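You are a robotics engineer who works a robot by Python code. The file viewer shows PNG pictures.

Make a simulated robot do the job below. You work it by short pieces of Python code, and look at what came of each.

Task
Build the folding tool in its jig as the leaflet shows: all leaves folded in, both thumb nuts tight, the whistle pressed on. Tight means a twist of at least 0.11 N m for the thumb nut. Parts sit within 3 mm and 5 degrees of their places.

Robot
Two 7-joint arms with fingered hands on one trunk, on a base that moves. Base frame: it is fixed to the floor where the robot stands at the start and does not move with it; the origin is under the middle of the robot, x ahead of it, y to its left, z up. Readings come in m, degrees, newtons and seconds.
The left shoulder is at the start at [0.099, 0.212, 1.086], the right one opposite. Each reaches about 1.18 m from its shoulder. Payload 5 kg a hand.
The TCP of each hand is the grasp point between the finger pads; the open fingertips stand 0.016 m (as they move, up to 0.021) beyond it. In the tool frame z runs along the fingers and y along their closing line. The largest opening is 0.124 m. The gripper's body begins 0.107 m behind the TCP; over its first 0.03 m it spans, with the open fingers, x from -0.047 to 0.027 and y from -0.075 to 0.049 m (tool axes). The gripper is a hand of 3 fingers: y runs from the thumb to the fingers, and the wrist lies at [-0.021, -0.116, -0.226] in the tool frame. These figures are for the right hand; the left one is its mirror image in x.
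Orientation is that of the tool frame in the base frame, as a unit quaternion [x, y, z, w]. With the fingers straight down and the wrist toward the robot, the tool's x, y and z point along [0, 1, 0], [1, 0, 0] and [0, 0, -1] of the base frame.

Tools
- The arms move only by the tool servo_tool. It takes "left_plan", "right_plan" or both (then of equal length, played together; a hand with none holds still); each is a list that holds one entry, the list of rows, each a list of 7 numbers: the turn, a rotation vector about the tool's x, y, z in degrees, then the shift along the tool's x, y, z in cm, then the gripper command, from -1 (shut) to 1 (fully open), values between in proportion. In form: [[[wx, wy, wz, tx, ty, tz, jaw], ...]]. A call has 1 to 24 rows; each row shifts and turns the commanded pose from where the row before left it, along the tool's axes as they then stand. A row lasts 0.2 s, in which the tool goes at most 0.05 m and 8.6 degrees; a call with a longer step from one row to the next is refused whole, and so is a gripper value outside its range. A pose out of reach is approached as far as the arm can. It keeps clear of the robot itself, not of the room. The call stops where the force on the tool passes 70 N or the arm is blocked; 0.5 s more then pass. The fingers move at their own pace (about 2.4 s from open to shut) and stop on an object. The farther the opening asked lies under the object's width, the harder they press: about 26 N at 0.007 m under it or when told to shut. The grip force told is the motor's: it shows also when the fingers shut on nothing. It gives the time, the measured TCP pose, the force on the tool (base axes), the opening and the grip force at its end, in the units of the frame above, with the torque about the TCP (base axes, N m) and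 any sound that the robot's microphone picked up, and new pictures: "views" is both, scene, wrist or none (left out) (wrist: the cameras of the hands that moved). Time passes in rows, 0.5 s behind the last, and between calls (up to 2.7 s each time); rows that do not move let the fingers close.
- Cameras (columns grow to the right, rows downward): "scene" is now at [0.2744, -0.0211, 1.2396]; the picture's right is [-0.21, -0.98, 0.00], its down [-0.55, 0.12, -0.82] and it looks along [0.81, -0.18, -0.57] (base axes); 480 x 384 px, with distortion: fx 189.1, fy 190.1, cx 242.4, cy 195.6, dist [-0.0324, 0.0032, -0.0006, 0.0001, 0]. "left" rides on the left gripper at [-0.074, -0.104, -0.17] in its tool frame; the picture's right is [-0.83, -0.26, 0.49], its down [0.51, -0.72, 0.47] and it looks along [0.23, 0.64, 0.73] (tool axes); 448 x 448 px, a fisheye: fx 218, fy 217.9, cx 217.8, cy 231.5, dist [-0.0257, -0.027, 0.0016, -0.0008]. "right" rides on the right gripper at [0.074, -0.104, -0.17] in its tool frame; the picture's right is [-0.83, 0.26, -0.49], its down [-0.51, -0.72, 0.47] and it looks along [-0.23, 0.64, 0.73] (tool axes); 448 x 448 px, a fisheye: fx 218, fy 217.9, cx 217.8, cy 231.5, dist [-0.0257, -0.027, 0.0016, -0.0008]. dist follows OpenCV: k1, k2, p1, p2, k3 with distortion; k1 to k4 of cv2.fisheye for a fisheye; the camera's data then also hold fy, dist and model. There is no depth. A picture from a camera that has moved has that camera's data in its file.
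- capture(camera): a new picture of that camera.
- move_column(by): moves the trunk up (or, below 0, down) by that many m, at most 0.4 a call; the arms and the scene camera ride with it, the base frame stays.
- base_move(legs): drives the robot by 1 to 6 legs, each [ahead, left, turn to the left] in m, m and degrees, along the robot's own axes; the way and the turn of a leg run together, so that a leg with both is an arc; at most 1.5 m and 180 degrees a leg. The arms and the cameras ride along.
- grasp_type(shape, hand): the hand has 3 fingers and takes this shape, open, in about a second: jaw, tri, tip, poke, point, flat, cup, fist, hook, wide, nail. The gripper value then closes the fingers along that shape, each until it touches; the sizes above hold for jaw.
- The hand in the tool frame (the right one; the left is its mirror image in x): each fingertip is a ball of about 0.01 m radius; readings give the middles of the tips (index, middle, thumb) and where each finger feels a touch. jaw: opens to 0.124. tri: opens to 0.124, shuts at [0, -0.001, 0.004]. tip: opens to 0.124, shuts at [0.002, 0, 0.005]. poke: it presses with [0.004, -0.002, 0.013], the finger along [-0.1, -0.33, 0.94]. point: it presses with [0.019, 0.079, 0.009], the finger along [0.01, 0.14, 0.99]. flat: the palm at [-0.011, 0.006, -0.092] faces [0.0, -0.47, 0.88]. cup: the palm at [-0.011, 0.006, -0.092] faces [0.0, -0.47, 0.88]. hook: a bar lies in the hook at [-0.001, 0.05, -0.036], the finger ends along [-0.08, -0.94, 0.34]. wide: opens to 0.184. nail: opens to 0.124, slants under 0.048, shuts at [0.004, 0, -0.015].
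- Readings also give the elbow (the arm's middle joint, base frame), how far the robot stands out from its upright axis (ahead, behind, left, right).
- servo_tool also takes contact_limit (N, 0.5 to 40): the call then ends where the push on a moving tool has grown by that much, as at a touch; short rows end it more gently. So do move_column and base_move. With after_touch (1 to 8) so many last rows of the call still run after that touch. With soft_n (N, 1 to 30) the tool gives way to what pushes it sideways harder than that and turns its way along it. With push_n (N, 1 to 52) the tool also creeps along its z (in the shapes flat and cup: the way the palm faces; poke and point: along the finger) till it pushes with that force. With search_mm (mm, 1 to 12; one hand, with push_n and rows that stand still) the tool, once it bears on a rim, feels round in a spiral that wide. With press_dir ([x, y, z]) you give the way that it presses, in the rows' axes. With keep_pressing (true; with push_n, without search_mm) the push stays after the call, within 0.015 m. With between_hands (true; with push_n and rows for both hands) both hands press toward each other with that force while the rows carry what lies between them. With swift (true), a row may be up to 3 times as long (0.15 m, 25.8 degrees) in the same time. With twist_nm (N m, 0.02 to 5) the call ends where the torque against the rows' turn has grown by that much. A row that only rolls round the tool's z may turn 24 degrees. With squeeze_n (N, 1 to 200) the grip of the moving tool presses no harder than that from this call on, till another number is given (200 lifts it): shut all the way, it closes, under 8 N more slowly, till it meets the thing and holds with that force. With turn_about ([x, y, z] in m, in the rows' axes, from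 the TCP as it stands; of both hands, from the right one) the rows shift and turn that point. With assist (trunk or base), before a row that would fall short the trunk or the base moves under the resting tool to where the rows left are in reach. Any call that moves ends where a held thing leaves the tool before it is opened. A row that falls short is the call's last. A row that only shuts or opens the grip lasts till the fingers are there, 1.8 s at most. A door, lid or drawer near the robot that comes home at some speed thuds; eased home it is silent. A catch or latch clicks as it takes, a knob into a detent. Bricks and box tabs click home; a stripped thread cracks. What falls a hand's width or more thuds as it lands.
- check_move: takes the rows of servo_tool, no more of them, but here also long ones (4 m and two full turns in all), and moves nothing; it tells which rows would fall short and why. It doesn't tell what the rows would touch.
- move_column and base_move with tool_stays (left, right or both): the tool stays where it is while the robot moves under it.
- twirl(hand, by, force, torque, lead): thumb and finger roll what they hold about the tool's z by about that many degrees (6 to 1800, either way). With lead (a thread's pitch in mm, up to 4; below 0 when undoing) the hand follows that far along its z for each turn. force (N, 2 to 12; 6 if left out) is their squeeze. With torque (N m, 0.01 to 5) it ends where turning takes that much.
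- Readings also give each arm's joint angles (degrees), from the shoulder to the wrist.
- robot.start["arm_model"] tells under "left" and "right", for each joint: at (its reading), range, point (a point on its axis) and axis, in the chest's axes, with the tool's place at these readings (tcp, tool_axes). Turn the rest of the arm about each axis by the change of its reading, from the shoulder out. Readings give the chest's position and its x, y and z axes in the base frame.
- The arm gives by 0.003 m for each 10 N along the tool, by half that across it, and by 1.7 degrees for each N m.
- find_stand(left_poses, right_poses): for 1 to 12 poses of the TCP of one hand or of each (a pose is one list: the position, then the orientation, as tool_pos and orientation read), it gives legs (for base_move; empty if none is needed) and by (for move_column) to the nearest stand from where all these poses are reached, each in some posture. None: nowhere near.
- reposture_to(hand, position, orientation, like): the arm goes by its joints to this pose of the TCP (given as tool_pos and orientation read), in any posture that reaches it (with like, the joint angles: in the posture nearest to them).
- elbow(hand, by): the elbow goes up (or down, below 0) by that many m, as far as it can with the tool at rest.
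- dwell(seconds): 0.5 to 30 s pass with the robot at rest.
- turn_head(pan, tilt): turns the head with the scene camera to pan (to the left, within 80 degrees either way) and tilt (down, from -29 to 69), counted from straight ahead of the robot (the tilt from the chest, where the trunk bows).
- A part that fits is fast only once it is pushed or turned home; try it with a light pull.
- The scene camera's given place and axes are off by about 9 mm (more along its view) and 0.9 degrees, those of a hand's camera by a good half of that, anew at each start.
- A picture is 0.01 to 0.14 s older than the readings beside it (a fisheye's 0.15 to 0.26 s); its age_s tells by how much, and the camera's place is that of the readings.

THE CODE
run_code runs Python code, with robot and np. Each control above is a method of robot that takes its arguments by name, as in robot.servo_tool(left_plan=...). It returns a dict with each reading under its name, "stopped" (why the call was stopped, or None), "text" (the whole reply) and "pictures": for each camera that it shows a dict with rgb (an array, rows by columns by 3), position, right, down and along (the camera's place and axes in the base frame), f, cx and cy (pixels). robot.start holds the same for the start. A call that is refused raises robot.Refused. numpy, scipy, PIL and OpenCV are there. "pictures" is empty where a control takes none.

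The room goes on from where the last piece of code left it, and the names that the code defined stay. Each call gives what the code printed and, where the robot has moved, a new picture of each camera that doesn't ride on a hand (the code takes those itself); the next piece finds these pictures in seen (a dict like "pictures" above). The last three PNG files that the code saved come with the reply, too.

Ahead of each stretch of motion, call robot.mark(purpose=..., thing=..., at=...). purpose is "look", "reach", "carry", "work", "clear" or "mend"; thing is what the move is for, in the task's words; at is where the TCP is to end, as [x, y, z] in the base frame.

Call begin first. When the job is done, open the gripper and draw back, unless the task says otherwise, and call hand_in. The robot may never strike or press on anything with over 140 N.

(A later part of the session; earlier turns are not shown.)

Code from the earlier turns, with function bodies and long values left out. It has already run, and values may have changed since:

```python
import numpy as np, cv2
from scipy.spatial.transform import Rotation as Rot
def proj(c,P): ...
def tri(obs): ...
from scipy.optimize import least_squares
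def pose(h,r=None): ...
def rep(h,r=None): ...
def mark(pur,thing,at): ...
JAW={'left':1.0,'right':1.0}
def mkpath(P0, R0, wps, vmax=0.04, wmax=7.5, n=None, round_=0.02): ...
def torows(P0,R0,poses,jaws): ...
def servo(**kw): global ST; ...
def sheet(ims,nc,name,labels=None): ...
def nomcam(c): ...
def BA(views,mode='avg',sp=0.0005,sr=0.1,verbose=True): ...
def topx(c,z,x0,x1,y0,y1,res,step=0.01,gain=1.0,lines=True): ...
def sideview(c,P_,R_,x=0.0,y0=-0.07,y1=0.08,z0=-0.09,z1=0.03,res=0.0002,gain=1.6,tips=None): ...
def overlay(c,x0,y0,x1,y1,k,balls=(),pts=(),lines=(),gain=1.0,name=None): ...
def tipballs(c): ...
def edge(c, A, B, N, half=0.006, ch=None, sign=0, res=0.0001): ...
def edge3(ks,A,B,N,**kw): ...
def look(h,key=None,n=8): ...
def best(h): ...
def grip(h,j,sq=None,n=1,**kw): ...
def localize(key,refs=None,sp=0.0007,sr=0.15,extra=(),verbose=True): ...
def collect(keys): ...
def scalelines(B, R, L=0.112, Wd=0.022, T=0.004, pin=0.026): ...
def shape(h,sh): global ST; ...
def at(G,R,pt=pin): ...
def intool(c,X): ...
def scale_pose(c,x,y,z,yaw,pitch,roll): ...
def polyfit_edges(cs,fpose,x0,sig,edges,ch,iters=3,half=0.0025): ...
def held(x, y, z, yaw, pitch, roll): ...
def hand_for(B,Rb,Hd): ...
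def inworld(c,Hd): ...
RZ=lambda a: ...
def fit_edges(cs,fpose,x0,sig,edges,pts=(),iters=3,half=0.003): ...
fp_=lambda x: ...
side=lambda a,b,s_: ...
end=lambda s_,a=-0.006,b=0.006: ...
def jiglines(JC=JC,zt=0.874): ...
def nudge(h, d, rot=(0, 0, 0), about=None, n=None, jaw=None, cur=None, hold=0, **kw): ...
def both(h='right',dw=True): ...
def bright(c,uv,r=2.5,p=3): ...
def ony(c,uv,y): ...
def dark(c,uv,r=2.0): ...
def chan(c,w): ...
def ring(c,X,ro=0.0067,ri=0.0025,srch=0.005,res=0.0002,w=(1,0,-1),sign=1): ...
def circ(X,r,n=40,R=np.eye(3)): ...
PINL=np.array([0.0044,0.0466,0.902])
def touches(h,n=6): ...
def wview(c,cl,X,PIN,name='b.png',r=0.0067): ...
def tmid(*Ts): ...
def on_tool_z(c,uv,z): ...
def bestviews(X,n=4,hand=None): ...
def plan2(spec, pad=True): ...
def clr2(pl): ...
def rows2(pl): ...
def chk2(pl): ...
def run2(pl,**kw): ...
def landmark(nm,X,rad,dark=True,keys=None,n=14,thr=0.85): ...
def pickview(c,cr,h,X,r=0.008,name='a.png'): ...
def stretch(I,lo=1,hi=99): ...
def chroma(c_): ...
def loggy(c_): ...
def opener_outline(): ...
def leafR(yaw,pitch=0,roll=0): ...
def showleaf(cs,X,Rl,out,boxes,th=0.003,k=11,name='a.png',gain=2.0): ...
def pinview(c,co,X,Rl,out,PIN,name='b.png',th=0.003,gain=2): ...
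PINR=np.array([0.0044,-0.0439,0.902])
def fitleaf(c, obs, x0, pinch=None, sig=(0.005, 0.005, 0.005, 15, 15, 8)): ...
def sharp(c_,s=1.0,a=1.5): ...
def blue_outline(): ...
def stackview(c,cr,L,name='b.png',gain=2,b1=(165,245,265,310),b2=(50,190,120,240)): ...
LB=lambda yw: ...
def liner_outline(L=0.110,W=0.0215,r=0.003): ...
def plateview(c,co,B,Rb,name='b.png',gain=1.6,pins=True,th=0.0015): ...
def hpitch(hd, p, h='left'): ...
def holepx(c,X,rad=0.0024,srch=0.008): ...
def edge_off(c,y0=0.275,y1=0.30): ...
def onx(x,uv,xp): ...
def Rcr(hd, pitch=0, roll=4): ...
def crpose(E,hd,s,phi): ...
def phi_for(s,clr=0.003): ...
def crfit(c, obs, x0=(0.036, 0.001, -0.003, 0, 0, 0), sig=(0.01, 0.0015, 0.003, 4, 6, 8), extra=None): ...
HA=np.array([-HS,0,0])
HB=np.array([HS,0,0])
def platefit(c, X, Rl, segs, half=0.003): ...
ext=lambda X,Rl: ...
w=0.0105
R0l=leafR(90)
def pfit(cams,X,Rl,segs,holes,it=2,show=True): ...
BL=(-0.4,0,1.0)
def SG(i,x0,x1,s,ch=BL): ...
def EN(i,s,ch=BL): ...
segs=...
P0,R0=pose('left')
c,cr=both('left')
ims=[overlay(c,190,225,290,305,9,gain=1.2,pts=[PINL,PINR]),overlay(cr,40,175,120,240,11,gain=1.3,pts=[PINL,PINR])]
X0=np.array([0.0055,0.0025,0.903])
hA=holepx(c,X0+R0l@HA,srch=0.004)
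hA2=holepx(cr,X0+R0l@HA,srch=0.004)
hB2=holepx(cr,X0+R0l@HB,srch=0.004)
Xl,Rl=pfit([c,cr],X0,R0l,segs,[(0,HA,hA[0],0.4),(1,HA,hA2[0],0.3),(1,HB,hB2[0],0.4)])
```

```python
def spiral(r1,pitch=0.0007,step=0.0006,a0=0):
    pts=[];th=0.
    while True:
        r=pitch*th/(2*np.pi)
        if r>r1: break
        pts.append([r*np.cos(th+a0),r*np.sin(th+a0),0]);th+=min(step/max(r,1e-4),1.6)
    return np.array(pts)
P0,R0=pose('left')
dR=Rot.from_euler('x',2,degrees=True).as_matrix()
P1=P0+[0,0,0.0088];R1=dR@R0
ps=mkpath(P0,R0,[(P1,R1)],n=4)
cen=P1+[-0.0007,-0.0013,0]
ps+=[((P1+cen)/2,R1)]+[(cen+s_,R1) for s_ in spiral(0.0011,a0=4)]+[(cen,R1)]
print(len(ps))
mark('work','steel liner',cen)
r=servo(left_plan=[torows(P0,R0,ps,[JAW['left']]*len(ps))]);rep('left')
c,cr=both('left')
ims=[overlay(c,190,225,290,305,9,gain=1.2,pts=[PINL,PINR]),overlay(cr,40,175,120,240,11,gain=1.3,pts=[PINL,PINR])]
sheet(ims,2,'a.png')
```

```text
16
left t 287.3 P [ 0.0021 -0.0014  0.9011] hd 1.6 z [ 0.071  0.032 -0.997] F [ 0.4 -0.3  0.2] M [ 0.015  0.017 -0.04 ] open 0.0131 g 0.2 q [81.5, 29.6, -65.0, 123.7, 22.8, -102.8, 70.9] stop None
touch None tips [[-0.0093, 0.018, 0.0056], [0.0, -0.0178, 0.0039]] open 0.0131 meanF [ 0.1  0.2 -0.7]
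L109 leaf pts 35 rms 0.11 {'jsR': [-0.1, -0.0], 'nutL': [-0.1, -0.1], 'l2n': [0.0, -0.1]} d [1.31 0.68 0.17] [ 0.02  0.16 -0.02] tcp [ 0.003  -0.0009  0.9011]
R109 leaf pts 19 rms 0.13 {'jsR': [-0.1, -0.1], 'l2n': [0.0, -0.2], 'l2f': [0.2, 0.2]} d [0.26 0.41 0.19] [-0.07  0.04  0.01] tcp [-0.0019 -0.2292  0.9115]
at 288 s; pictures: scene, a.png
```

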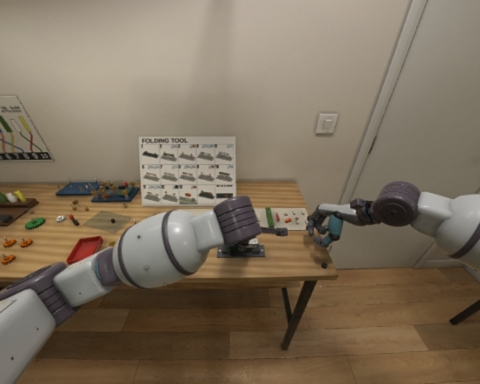

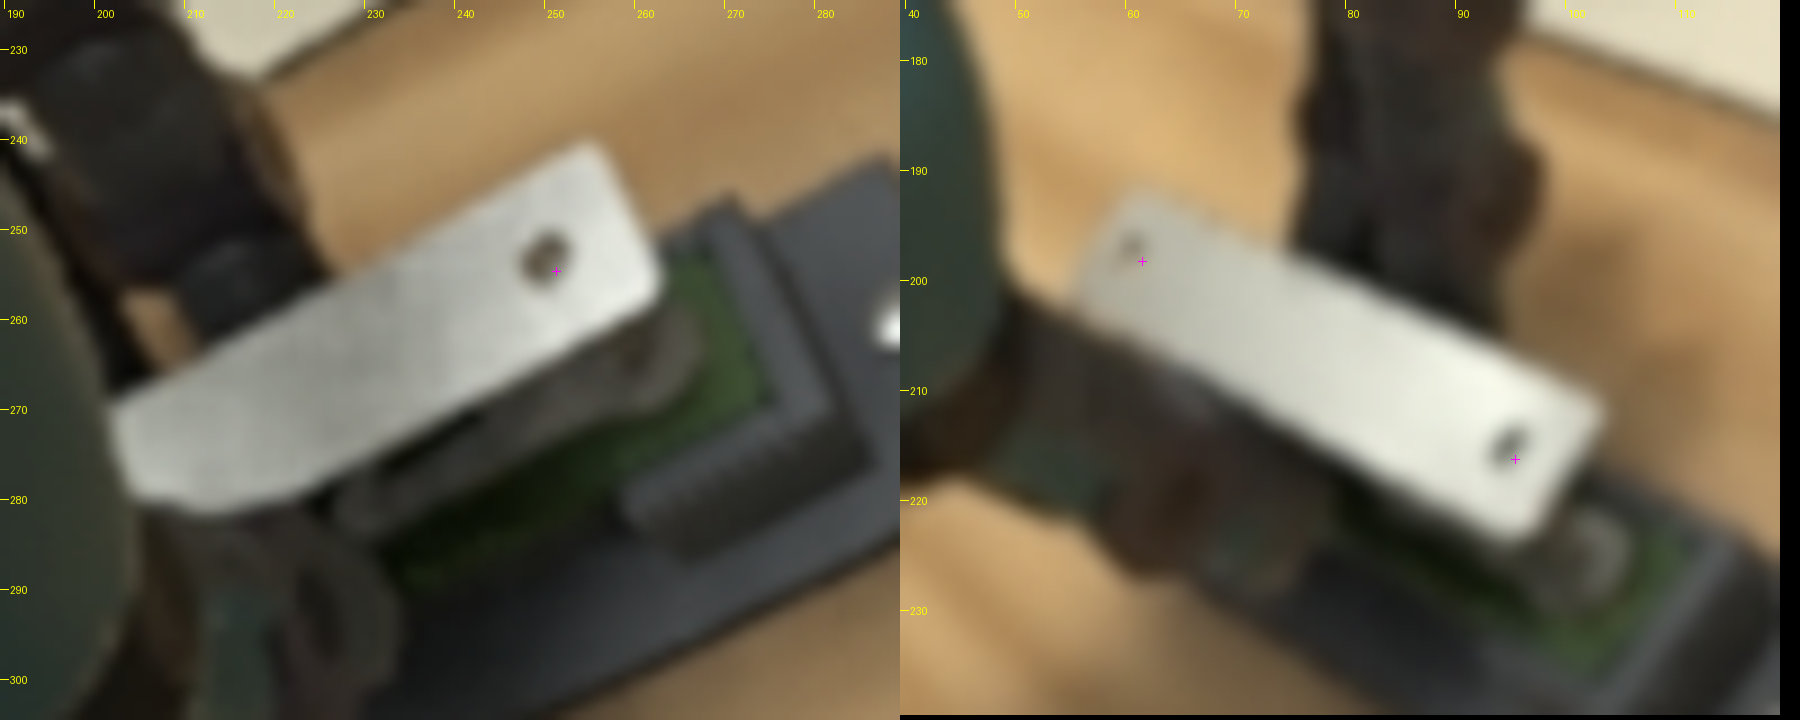

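```python
X0=np.array([0.0045,0.0015,0.9035])
hA=holepx(c,X0+R0l@HA,srch=0.004);hA2=holepx(cr,X0+R0l@HA,srch=0.004);hB2=holepx(cr,X0+R0l@HB,srch=0.004);print(hA,hA2,hB2)
print(tri([(c,hA[0]),(cr,hA2[0])]))
segs=[SG(0,-0.050,-0.036,-1),SG(0,-0.036,-0.022,-1),SG(0,-0.014,-0.002,-1),SG(0,-0.050,-0.036,1),SG(0,-0.036,-0.022,1),EN(0,-1),
      SG(1,-0.050,-0.034,-1),SG(1,-0.02,0.0,-1),SG(1,0.03,0.048,-1,(-1,0,1)),SG(1,-0.050,-0.03,1),SG(1,-0.025,-0.005,1),EN(1,-1)]
Xl,Rl=pfit([c,cr],X0,R0l,segs,[(0,HA,hA[0],0.4),(1,HA,hA2[0],0.4),(1,HB,hB2[0],0.4)])
print('in tool',(intool(c,Xl)*1000).round(1))
sheet([overlay(c,238,240,268,270,20,gain=1.0,lines=[circ(PINR+[0,0,0.001],0.002),circ(PINR-[0,0,0.0215],0.002)]),overlay(cr,85,205,115,235,20,gain=1.0,lines=[circ(PINR+[0,0,0.001],0.002),circ(PINR-[0,0,0.0215],0.002)]),overlay(cr,48,185,78,215,20,gain=1.3,lines=[circ(PINL+[0,0,0.001],0.002)])],3,'a.png')
```

```text
(array([249.8432, 253.2451]), np.float32(0.9507235)) (array([ 94.8947, 215.1767]), np.float32(0.98020124)) (array([ 60.393, 197.255]), np.float32(0.89801264))
(array([ 0.0047, -0.0437,  0.9043]), [array([0.2, 0.2]), array([ 0. , -0.2])])
X [  3.8   1.1 904.9] ypr [91.1 -1.  -3.3] grow [0.08 0.18] sd [0.38 0.38 0.6 ] [2.7 0.7 0.5] res [ 0.  -0.3  0.7  0.3 -0.1 -0.  -0.8  0.6 -0.9 -0.1 -0.6 -0.8  1.3  0.3  0.4 -0.1 -0.6  0.4]
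hole-pin [ 0.29 -0.08  2.14]
hole-pin [-1.43 -0.41  3.75]
in tool [ 2.1  1.1 -3.7]
at 288 s; pictures: a.png
```

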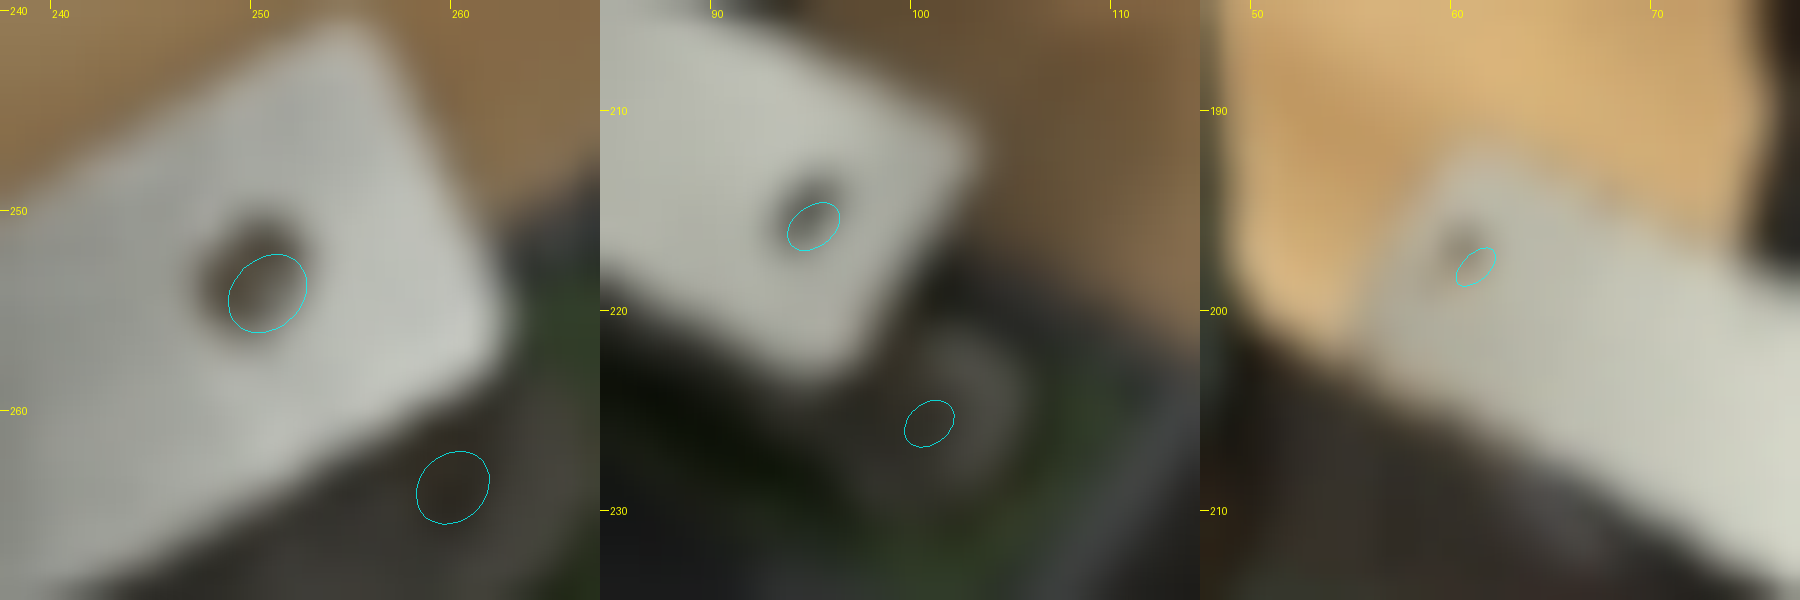

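```python
P0,R0=pose('left')
ab=P0+R0@[0.0075,0.001,-0.003]
mark('work','steel liner',P0)
r=nudge('left',[0,0,0],rot=(3,0,0),about=ab,n=4)
c,cr=both('left')
def pm(X0):
    global hA,hA2,hB2,Xl,Rl
    hA=holepx(c,X0+R0l@HA,srch=0.004);hA2=holepx(cr,X0+R0l@HA,srch=0.004);hB2=holepx(cr,X0+R0l@HB,srch=0.004);print(hA,hA2,hB2)
    Xl,Rl=pfit([c,cr],X0,R0l,segs,[(0,HA,hA[0],0.5),(1,HA,hA2[0],0.5),(1,HB,hB2[0],0.4)])
    print('in tool',(intool(c,Xl)*1000).round(1))
    sheet([overlay(c,238,240,268,270,20,gain=1.0,lines=[circ(PINR,0.002),circ(PINR-[0,0,0.0215],0.002)]),overlay(cr,85,205,115,235,20,gain=1.0,lines=[circ(PINR,0.002),circ(PINR-[0,0,0.0215],0.002)]),overlay(cr,48,185,78,215,20,gain=1.3,lines=[circ(PINL,0.002)])],3,'a.png')
pm(np.array([0.0045,0.0015,0.9035]))
```

```text
left t 288.9 P [ 0.0028 -0.0011  0.9005] hd 1.2 z [ 0.075  0.087 -0.993] F [ 1.5 -0.4  0.1] M [ 0.026 -0.011  0.01 ] open 0.0131 g 0.1 q [82.7, 28.5, -66.3, 123.0, 22.1, -105.2, 69.8] stop None
touch None tips [[-0.0093, 0.018, 0.0056], [0.0, -0.0178, 0.0039]] open 0.0131 meanF [-0.   0.2 -0.2]
L110 leaf pts 32 rms 0.11 {'jsR': [-0.1, -0.1], 'nutL': [-0.1, -0.2], 'l2n': [0.1, 0.0]} d [1.14 0.57 0.05] [0.03 0.13 0.05] tcp [ 0.004  -0.0002  0.9011]
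R110 leaf pts 19 rms 0.13 {'jsR': [-0.1, -0.1], 'l2n': [0.0, -0.2], 'l2f': [0.2, 0.2]} d [0.2  0.46 0.16] [-0.06  0.03  0.02] tcp [-0.002  -0.2291  0.9115]
Traceback (most recent call last):
  File "code183", line 13, in <module>
    pm(np.array([0.0045,0.0015,0.9035]))
    ~~^^^^^^^^^^^^^^^^^^^^^^^^^^^^^^^^^^
  File "code183", line 9, in pm
    hA=holepx(c,X0+R0l@HA,srch=0.004);hA2=holepx(cr,X0+R0l@HA,srch=0.004);hB2=holepx(cr,X0+R0l@HB,srch=0.004);print(hA,hA2,hB2)
                                                                              ~~~~~~^^^^^^^^^^^^^^^^^^^^^^^^^
  File "code140", line 2, in holepx
    b=blob(c,np.array(X),rad,True,srch=srch);return b[0],b[1]
                                                    ~^^^
TypeError: 'NoneType' object is not subscriptable
at 289 s; pictures: scene
```

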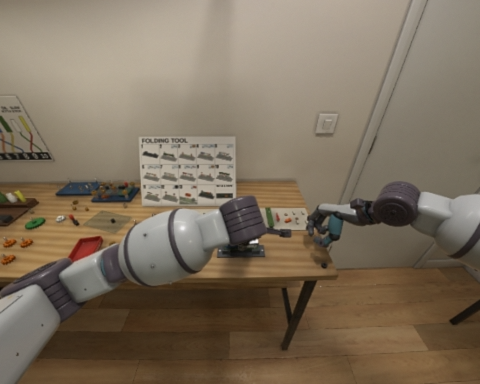

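```python
sheet([overlay(c,228,235,273,280,13,gain=1.0,lines=[circ(PINR,0.002),circ(PINR-[0,0,0.0215],0.002)]),overlay(cr,85,205,115,235,20,gain=1.0,lines=[circ(PINR,0.002),circ(PINR-[0,0,0.0215],0.002)]),overlay(cr,48,182,78,212,20,gain=1.3,lines=[circ(PINL,0.002)])],3,'a.png')
ims=[overlay(c,190,225,290,305,9,gain=1.0,pts=[PINL,PINR]),overlay(cr,40,175,120,240,11,gain=1.2,pts=[PINL,PINR])]
sheet(ims,2,'b.png')
```

```text
at 289 s; pictures: a.png, b.png
```

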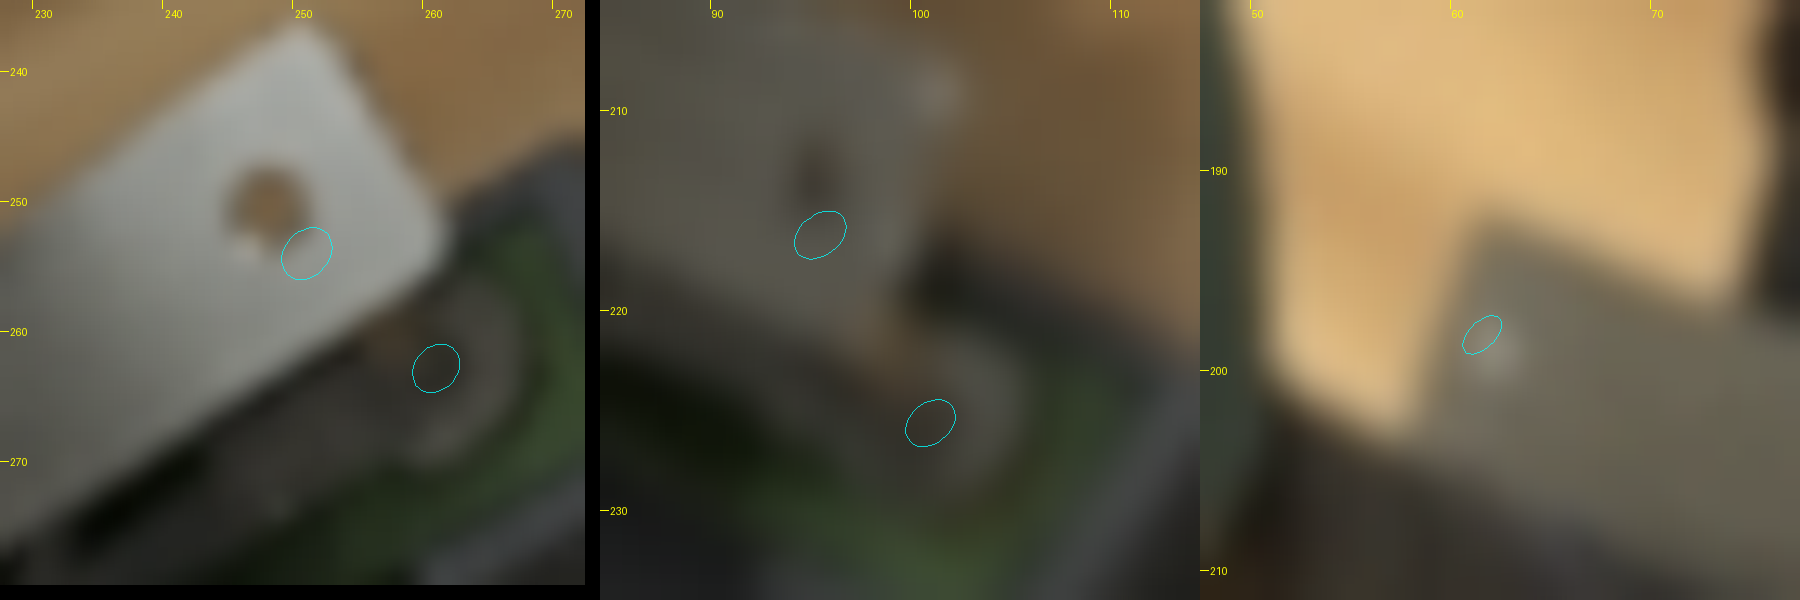

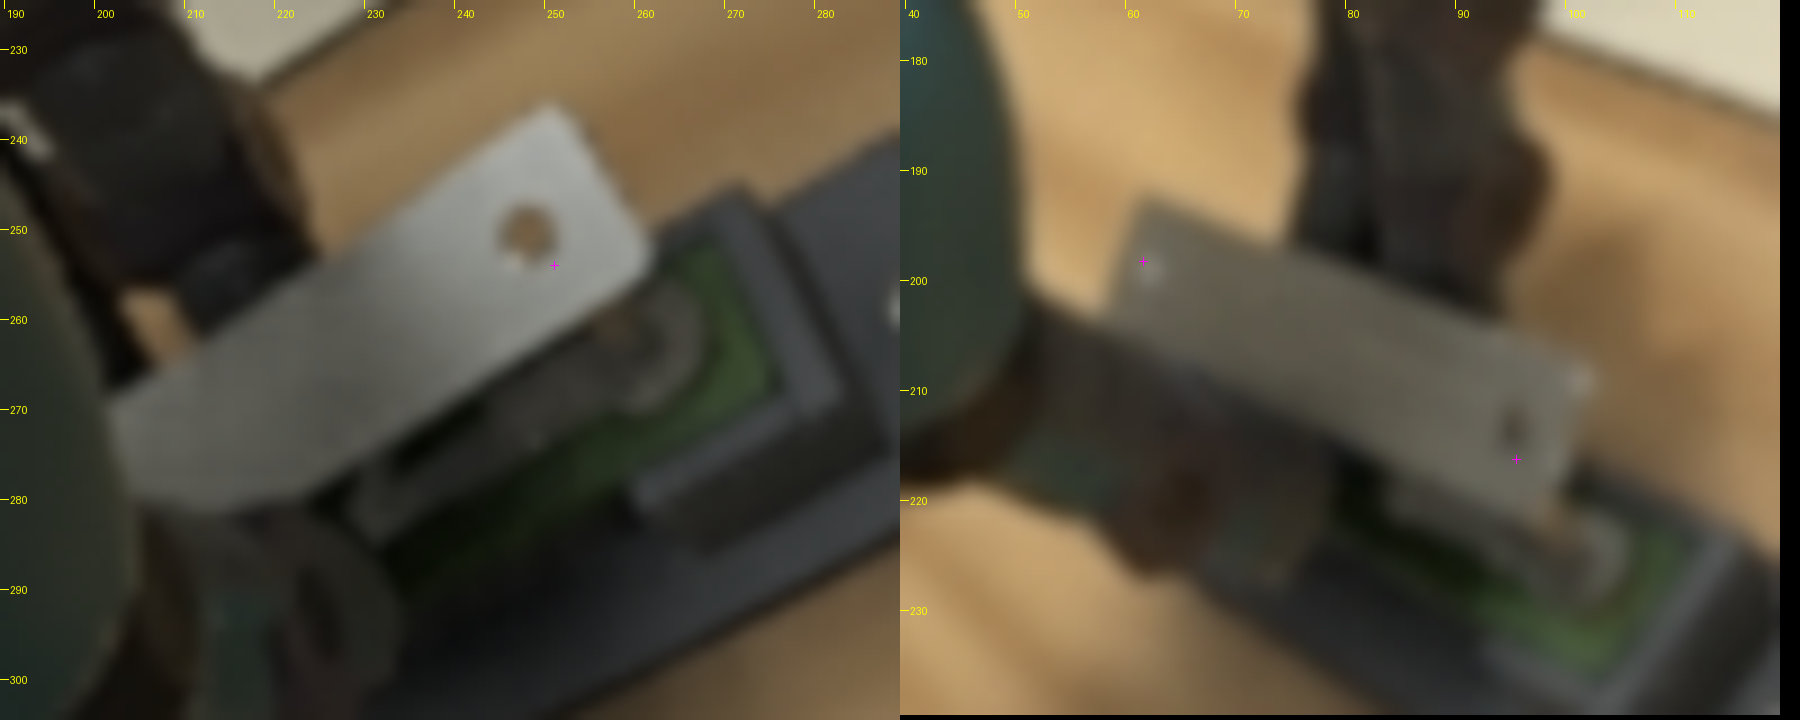

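```python
best_=[]
for roll in(-20,-35):
    R00=leafR(90,1,roll);X0=np.array([0.005,0.001,0.904])
    sg=[SG(0,-0.050,-0.036,-1),SG(0,-0.036,-0.022,-1),SG(0,-0.014,-0.002,-1),SG(0,-0.050,-0.036,1),SG(0,-0.036,-0.022,1),EN(0,-1),
      SG(1,-0.050,-0.034,-1,(-1,0,1)),SG(1,-0.02,0.0,-1,None),SG(1,0.025,0.048,-1,None),SG(1,-0.050,-0.03,1,None),SG(1,-0.025,-0.005,1,None),EN(1,1,None),EN(1,-1,(-1,0,1))]
    Xl,Rl=pfit([c,cr],X0,R00,sg,[(0,HA,np.array([248.0,250.6]),0.3),(1,HA,np.array([95.1,213.4]),0.4),(1,HB,np.array([61.8,198.5]),0.8)],it=3)
print('in tool',(intool(c,Xl)*1000).round(1))
plateview(c,cr,Xl,Rl,gain=1.3,th=0)
```

```text
X [  5.4   1.3 903.5] ypr [ 91.1   3.8 -16.1] grow [ 0.2  -0.18] sd [0.34 0.33 0.46] [3.8 0.4 0.4] res [-0.7 -0.3  0.7 -0.1 -0.1 -0.4  0.9  1.  -0.9  0.7  0.  -0.1  0.8  0.  -0.2 -0.1 -0.8  0.4  0.4]
hole-pin [1.91 0.25 4.43]
hole-pin [ 0.17 -0.26 -1.47]
X [  5.5   1.4 903.4] ypr [ 91.1   3.7 -16.4] grow [ 0.16 -0.18] sd [0.34 0.32 0.46] [3.8 0.4 0.4] res [-0.6 -0.6  0.9 -0.1 -0.2 -0.3  0.8  1.  -0.9  0.7  0.  -0.1  0.7 -0.  -0.1 -0.  -0.8  0.4  0.4]
hole-pin [1.94 0.29 4.36]
hole-pin [ 0.22 -0.22 -1.48]
in tool [ 1.7  1.7 -2.1]
at 289 s; pictures: b.png
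```

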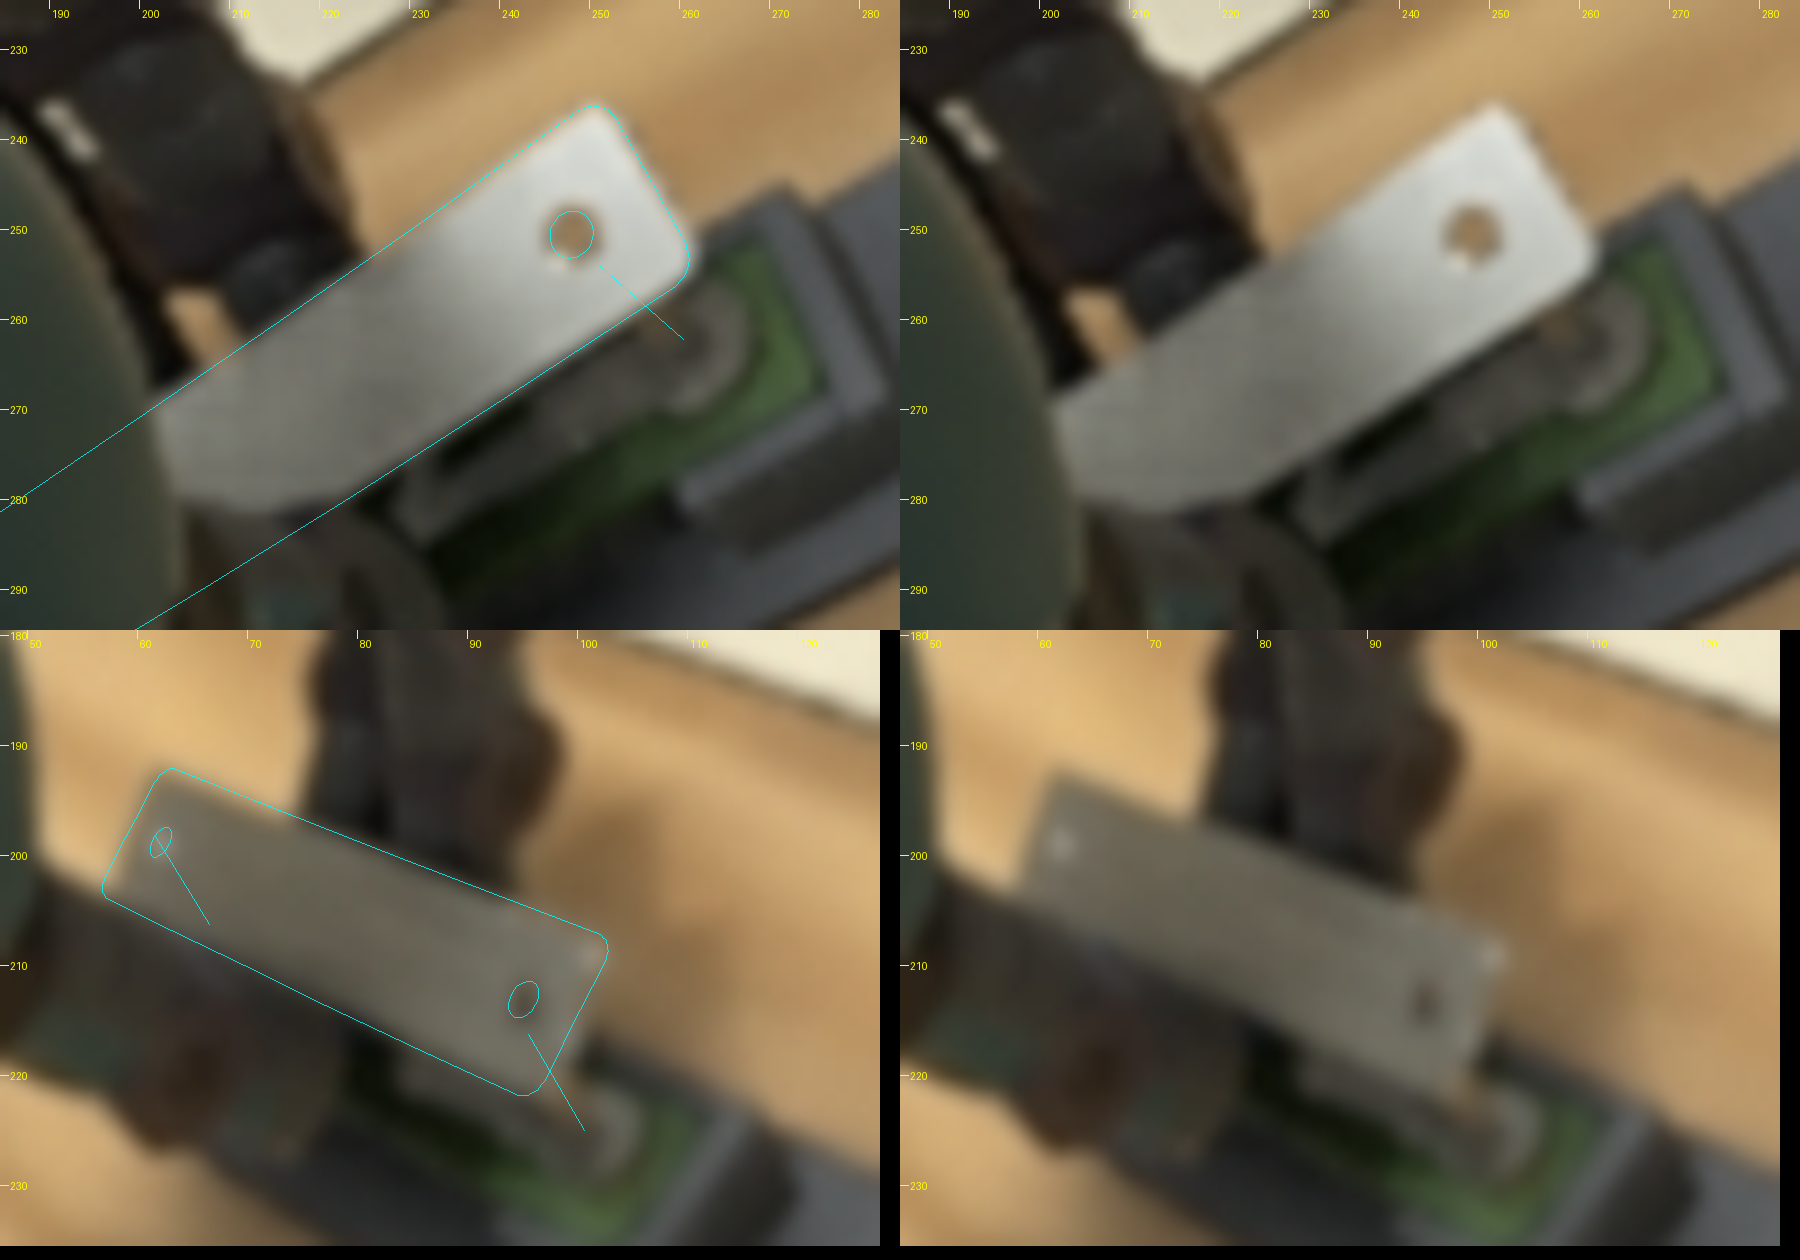

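```python
P0,R0=pose('left')
ab=P0+R0@[0.0,0.001,-0.002];dR=Rot.from_euler('x',-5,degrees=True).as_matrix()
P1=ab+dR@(P0-ab)+[-0.002,0,-0.0004];R1=dR@R0
ps=mkpath(P0,R0,[(P1,R1)],n=5)+[(P1,R1)]
P2=P1+[0.002,0,-0.002]
ps+=mkpath(P1,R1,[(P2,R1)],n=5)
mark('work','steel liner',P2)
r=servo(left_plan=[torows(P0,R0,ps,[JAW['left']]*len(ps))]);rep('left')
c,cr=both('left')
ims=[overlay(c,190,225,290,305,9,gain=1.0,pts=[PINL,PINR]),overlay(cr,40,175,120,240,11,gain=1.2,pts=[PINL,PINR])]
sheet(ims,2,'b.png')
```

```text
left t 291.7 P [ 0.0015 -0.0008  0.8982] hd 1.6 z [ 0.073 -0.002 -0.997] F [-0.5  1.   0.3] M [-0.011 -0.026 -0.01 ] open 0.0131 g 0.0 q [80.7, 30.6, -64.4, 124.2, 23.3, -100.7, 71.8] stop None
touch None tips [[-0.0093, 0.018, 0.0056], [0.0, -0.0178, 0.0039]] open 0.0131 meanF [-0.4  0.  -0.1]
L111 leaf pts 39 rms 0.13 {'jsR': [-0.2, -0.1], 'nutL': [-0.2, -0.1], 'l2n': [0.1, 0.0]} d [0.74 0.8  0.28] [-0.    0.18  0.02] tcp [0.0028 0.0002 0.8987]
R111 leaf pts 19 rms 0.12 {'jsR': [-0.0, -0.1], 'l2n': [-0.1, -0.2], 'l2f': [0.3, 0.2]} d [0.2  0.51 0.21] [-0.06  0.04  0.01] tcp [-0.002  -0.2291  0.9115]
at 292 s; pictures: scene, b.png
```

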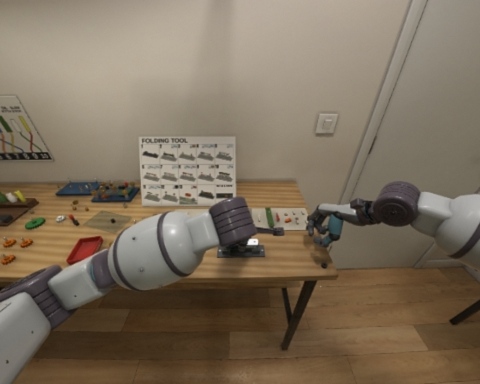

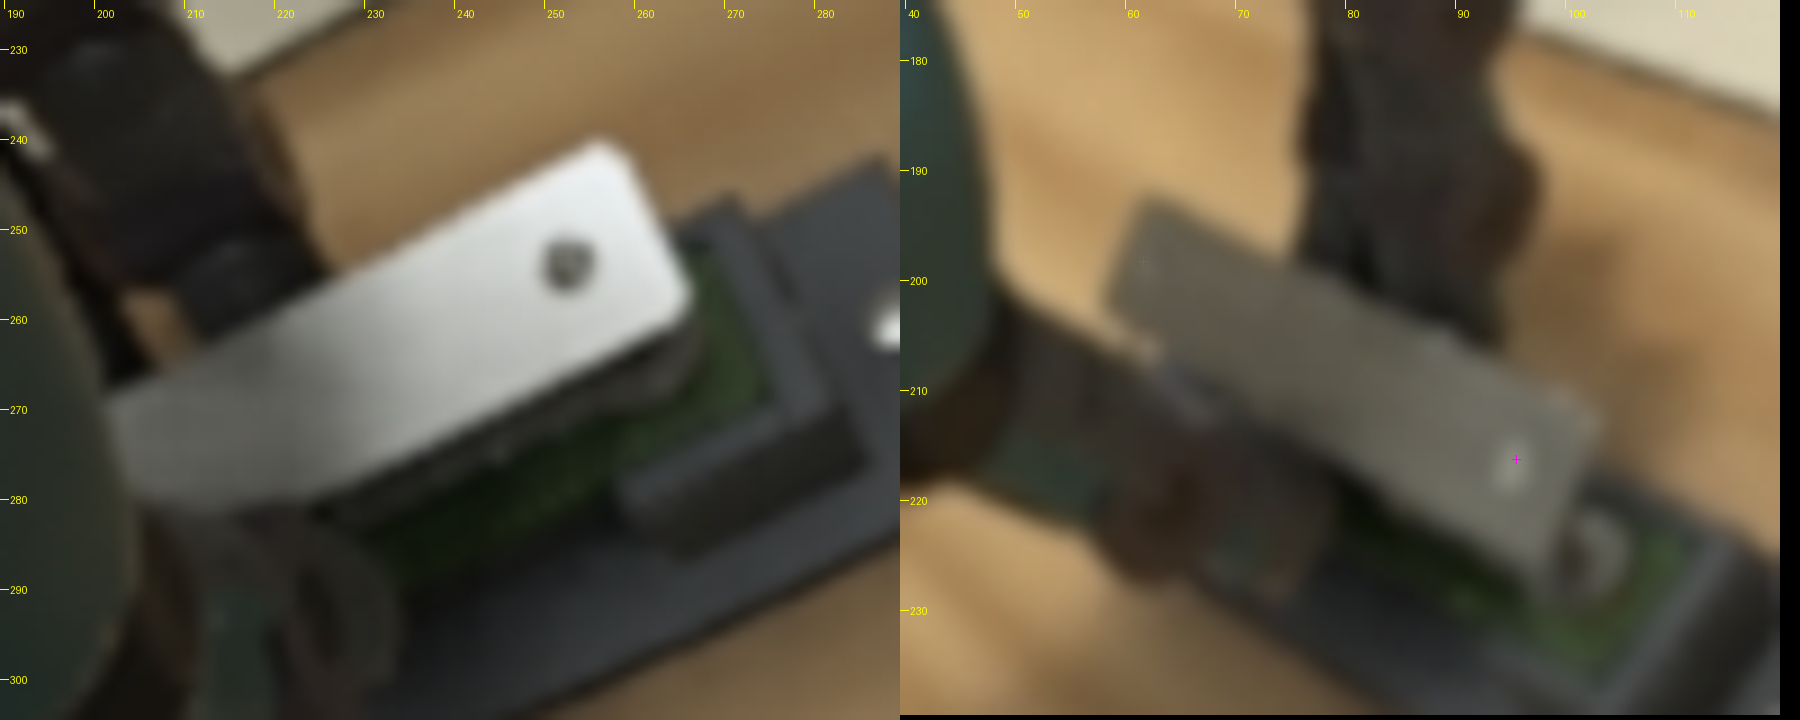

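```python
R00=leafR(90,0,-17);X0=np.array([0.0045,0.0013,0.9015])
Xl,Rl=pfit([c,cr],X0,R00,sg,[(0,HA,np.array([252.3,253.7]),0.3),(1,HA,np.array([95.3,216.6]),0.8)],it=3)
print('in tool',(intool(c,Xl)*1000).round(1))
plateview(c,cr,Xl,Rl,gain=1.2,th=0)
sheet([overlay(c,238,240,268,270,20,gain=1.0,lines=[circ(PINR,0.002)]),overlay(cr,85,205,115,235,20,gain=1.8),overlay(cr,48,185,78,215,20,gain=2.2)],3,'a.png')
```

```text
X [  4.    0.8 901.3] ypr [ 89.5   1.1 -13.3] grow [0.28 0.1 ] sd [0.34 0.32 0.45] [4.2 0.4 0.4] res [-0.5 -0.9  0.6 -0.5 -0.1 -0.4  1.1  0.5 -0.7 -0.5  1.   0.   0.3  0.6  0.4  0.   0.1]
hole-pin [-0.77 -0.42  0.23]
hole-pin [-0.04 -0.74 -1.54]
in tool [ 0.6  1.4 -2.6]
at 292 s; pictures: b.png, a.png
```

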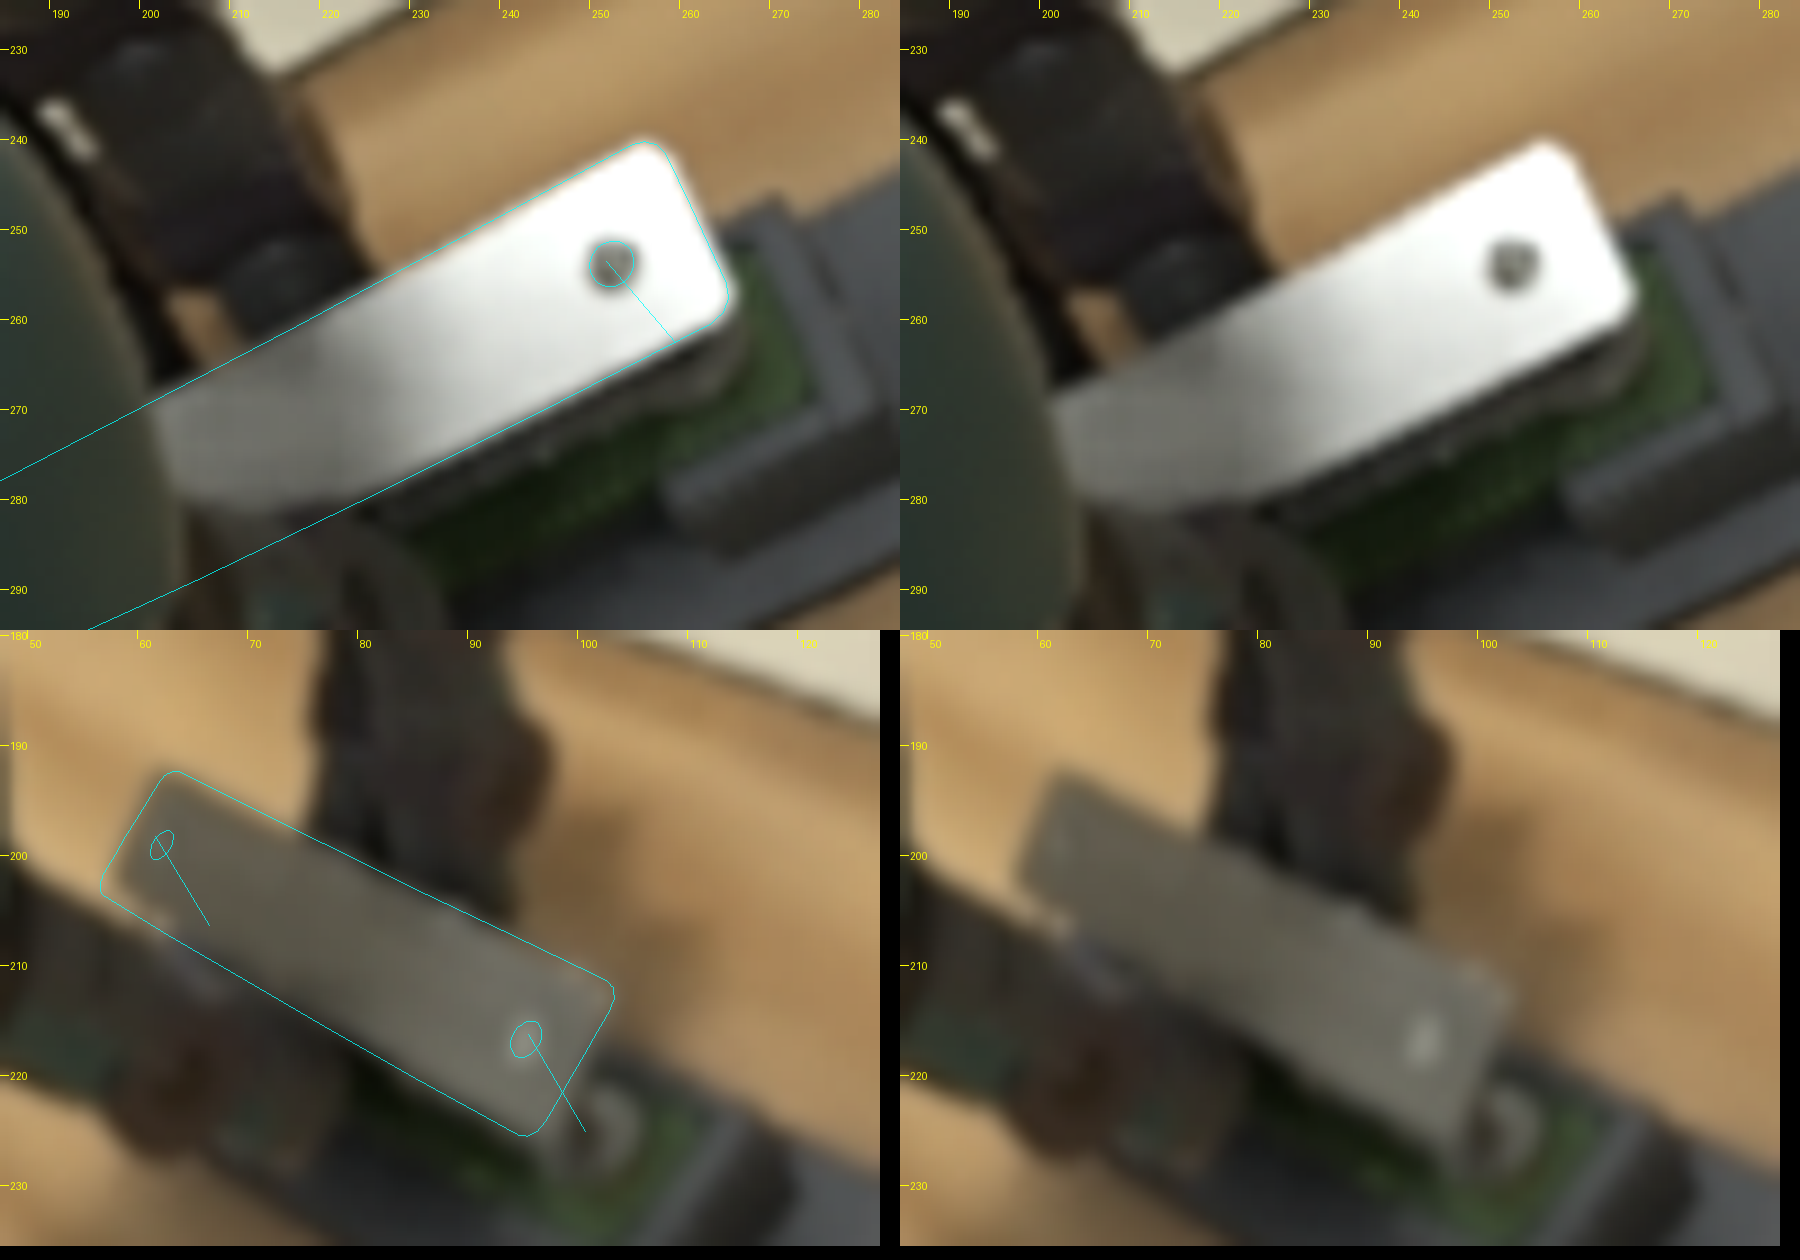

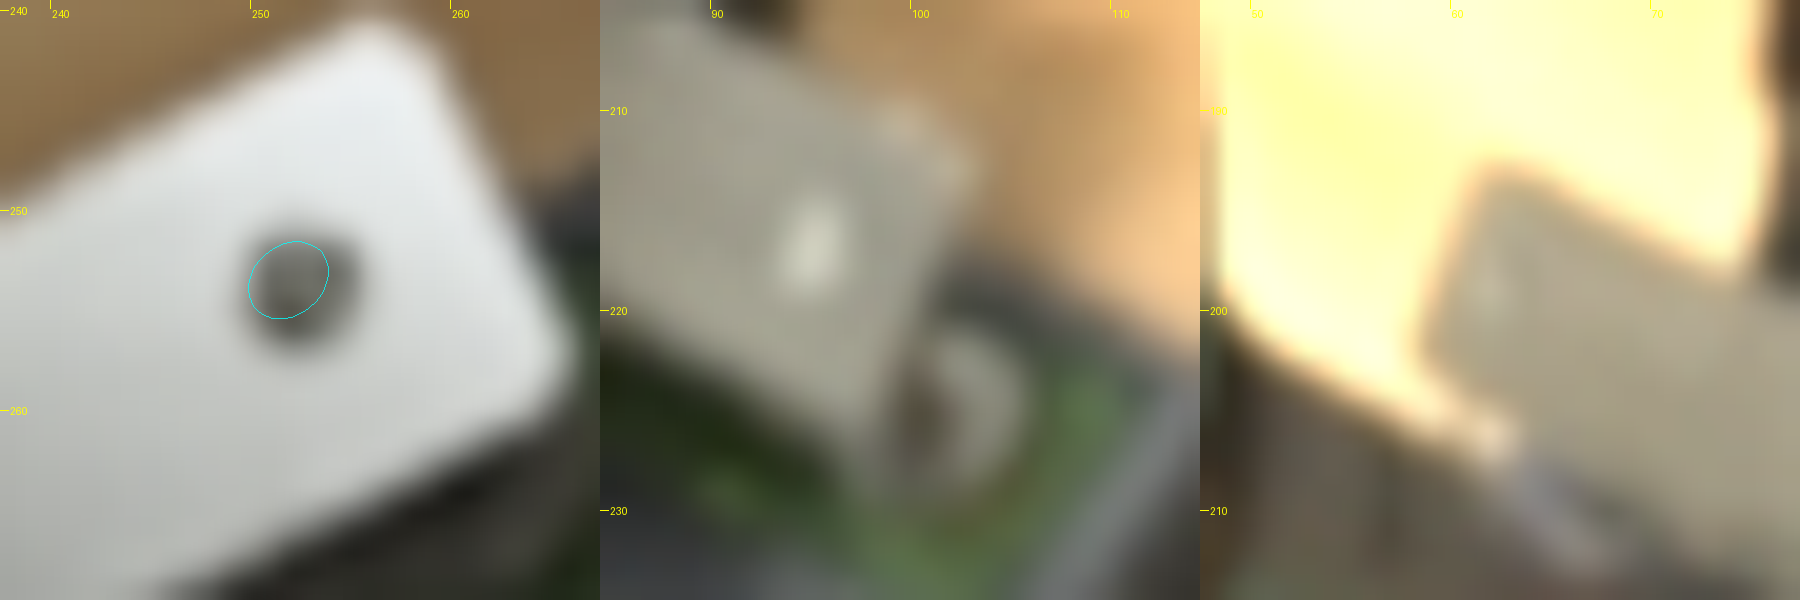

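```python
P0,R0=pose('left')
P1=P0+[0.0016,0,-0.0012];P2=P0+[0.0014,0,-0.009]
ps=mkpath(P0,R0,[(P1,R0)],n=3)+mkpath(P1,R0,[(P2,R0)],n=6)
mark('carry','steel liner',P2)
r=servo(left_plan=[torows(P0,R0,ps,[JAW['left']]*len(ps))],contact_limit=2.5);rep('left')
c,cr=both('left')
ims=[overlay(c,190,225,290,305,9,gain=1.0,pts=[PINL,PINR]),overlay(cr,40,175,120,240,11,gain=1.2,pts=[PINL,PINR])]
sheet(ims,2,'b.png')
```

```text
left t 294.4 P [ 0.0042 -0.0008  0.8895] hd 1.6 z [ 0.073 -0.002 -0.997] F [-0.2 -0.4  0.2] M [-0.004  0.009  0.   ] open 0.0132 g 0.1 q [80.0, 30.7, -64.7, 123.6, 22.4, -99.8, 71.7] stop None
touch [None, None, [0.0003, -0.011, 0.007]] tips [[-0.0093, 0.018, 0.0056], [0.0, -0.0178, 0.0039]] open 0.0132 meanF [0.  0.3 0.3]
L112 leaf pts 39 rms 0.1 {'jsR': [-0.1, -0.1], 'nutL': [-0.2, -0.2], 'l2n': [0.2, 0.0]} d [1.27 0.6  0.17] [ 0.    0.19 -0.01] tcp [0.0048 0.0001 0.8889]
R112 leaf pts 19 rms 0.13 {'jsR': [-0.1, -0.1], 'l2n': [0.0, -0.2], 'l2f': [0.2, 0.2]} d [0.25 0.44 0.19] [-0.07  0.04  0.01] tcp [-0.002  -0.2292  0.9115]
at 295 s; pictures: scene, b.png
```

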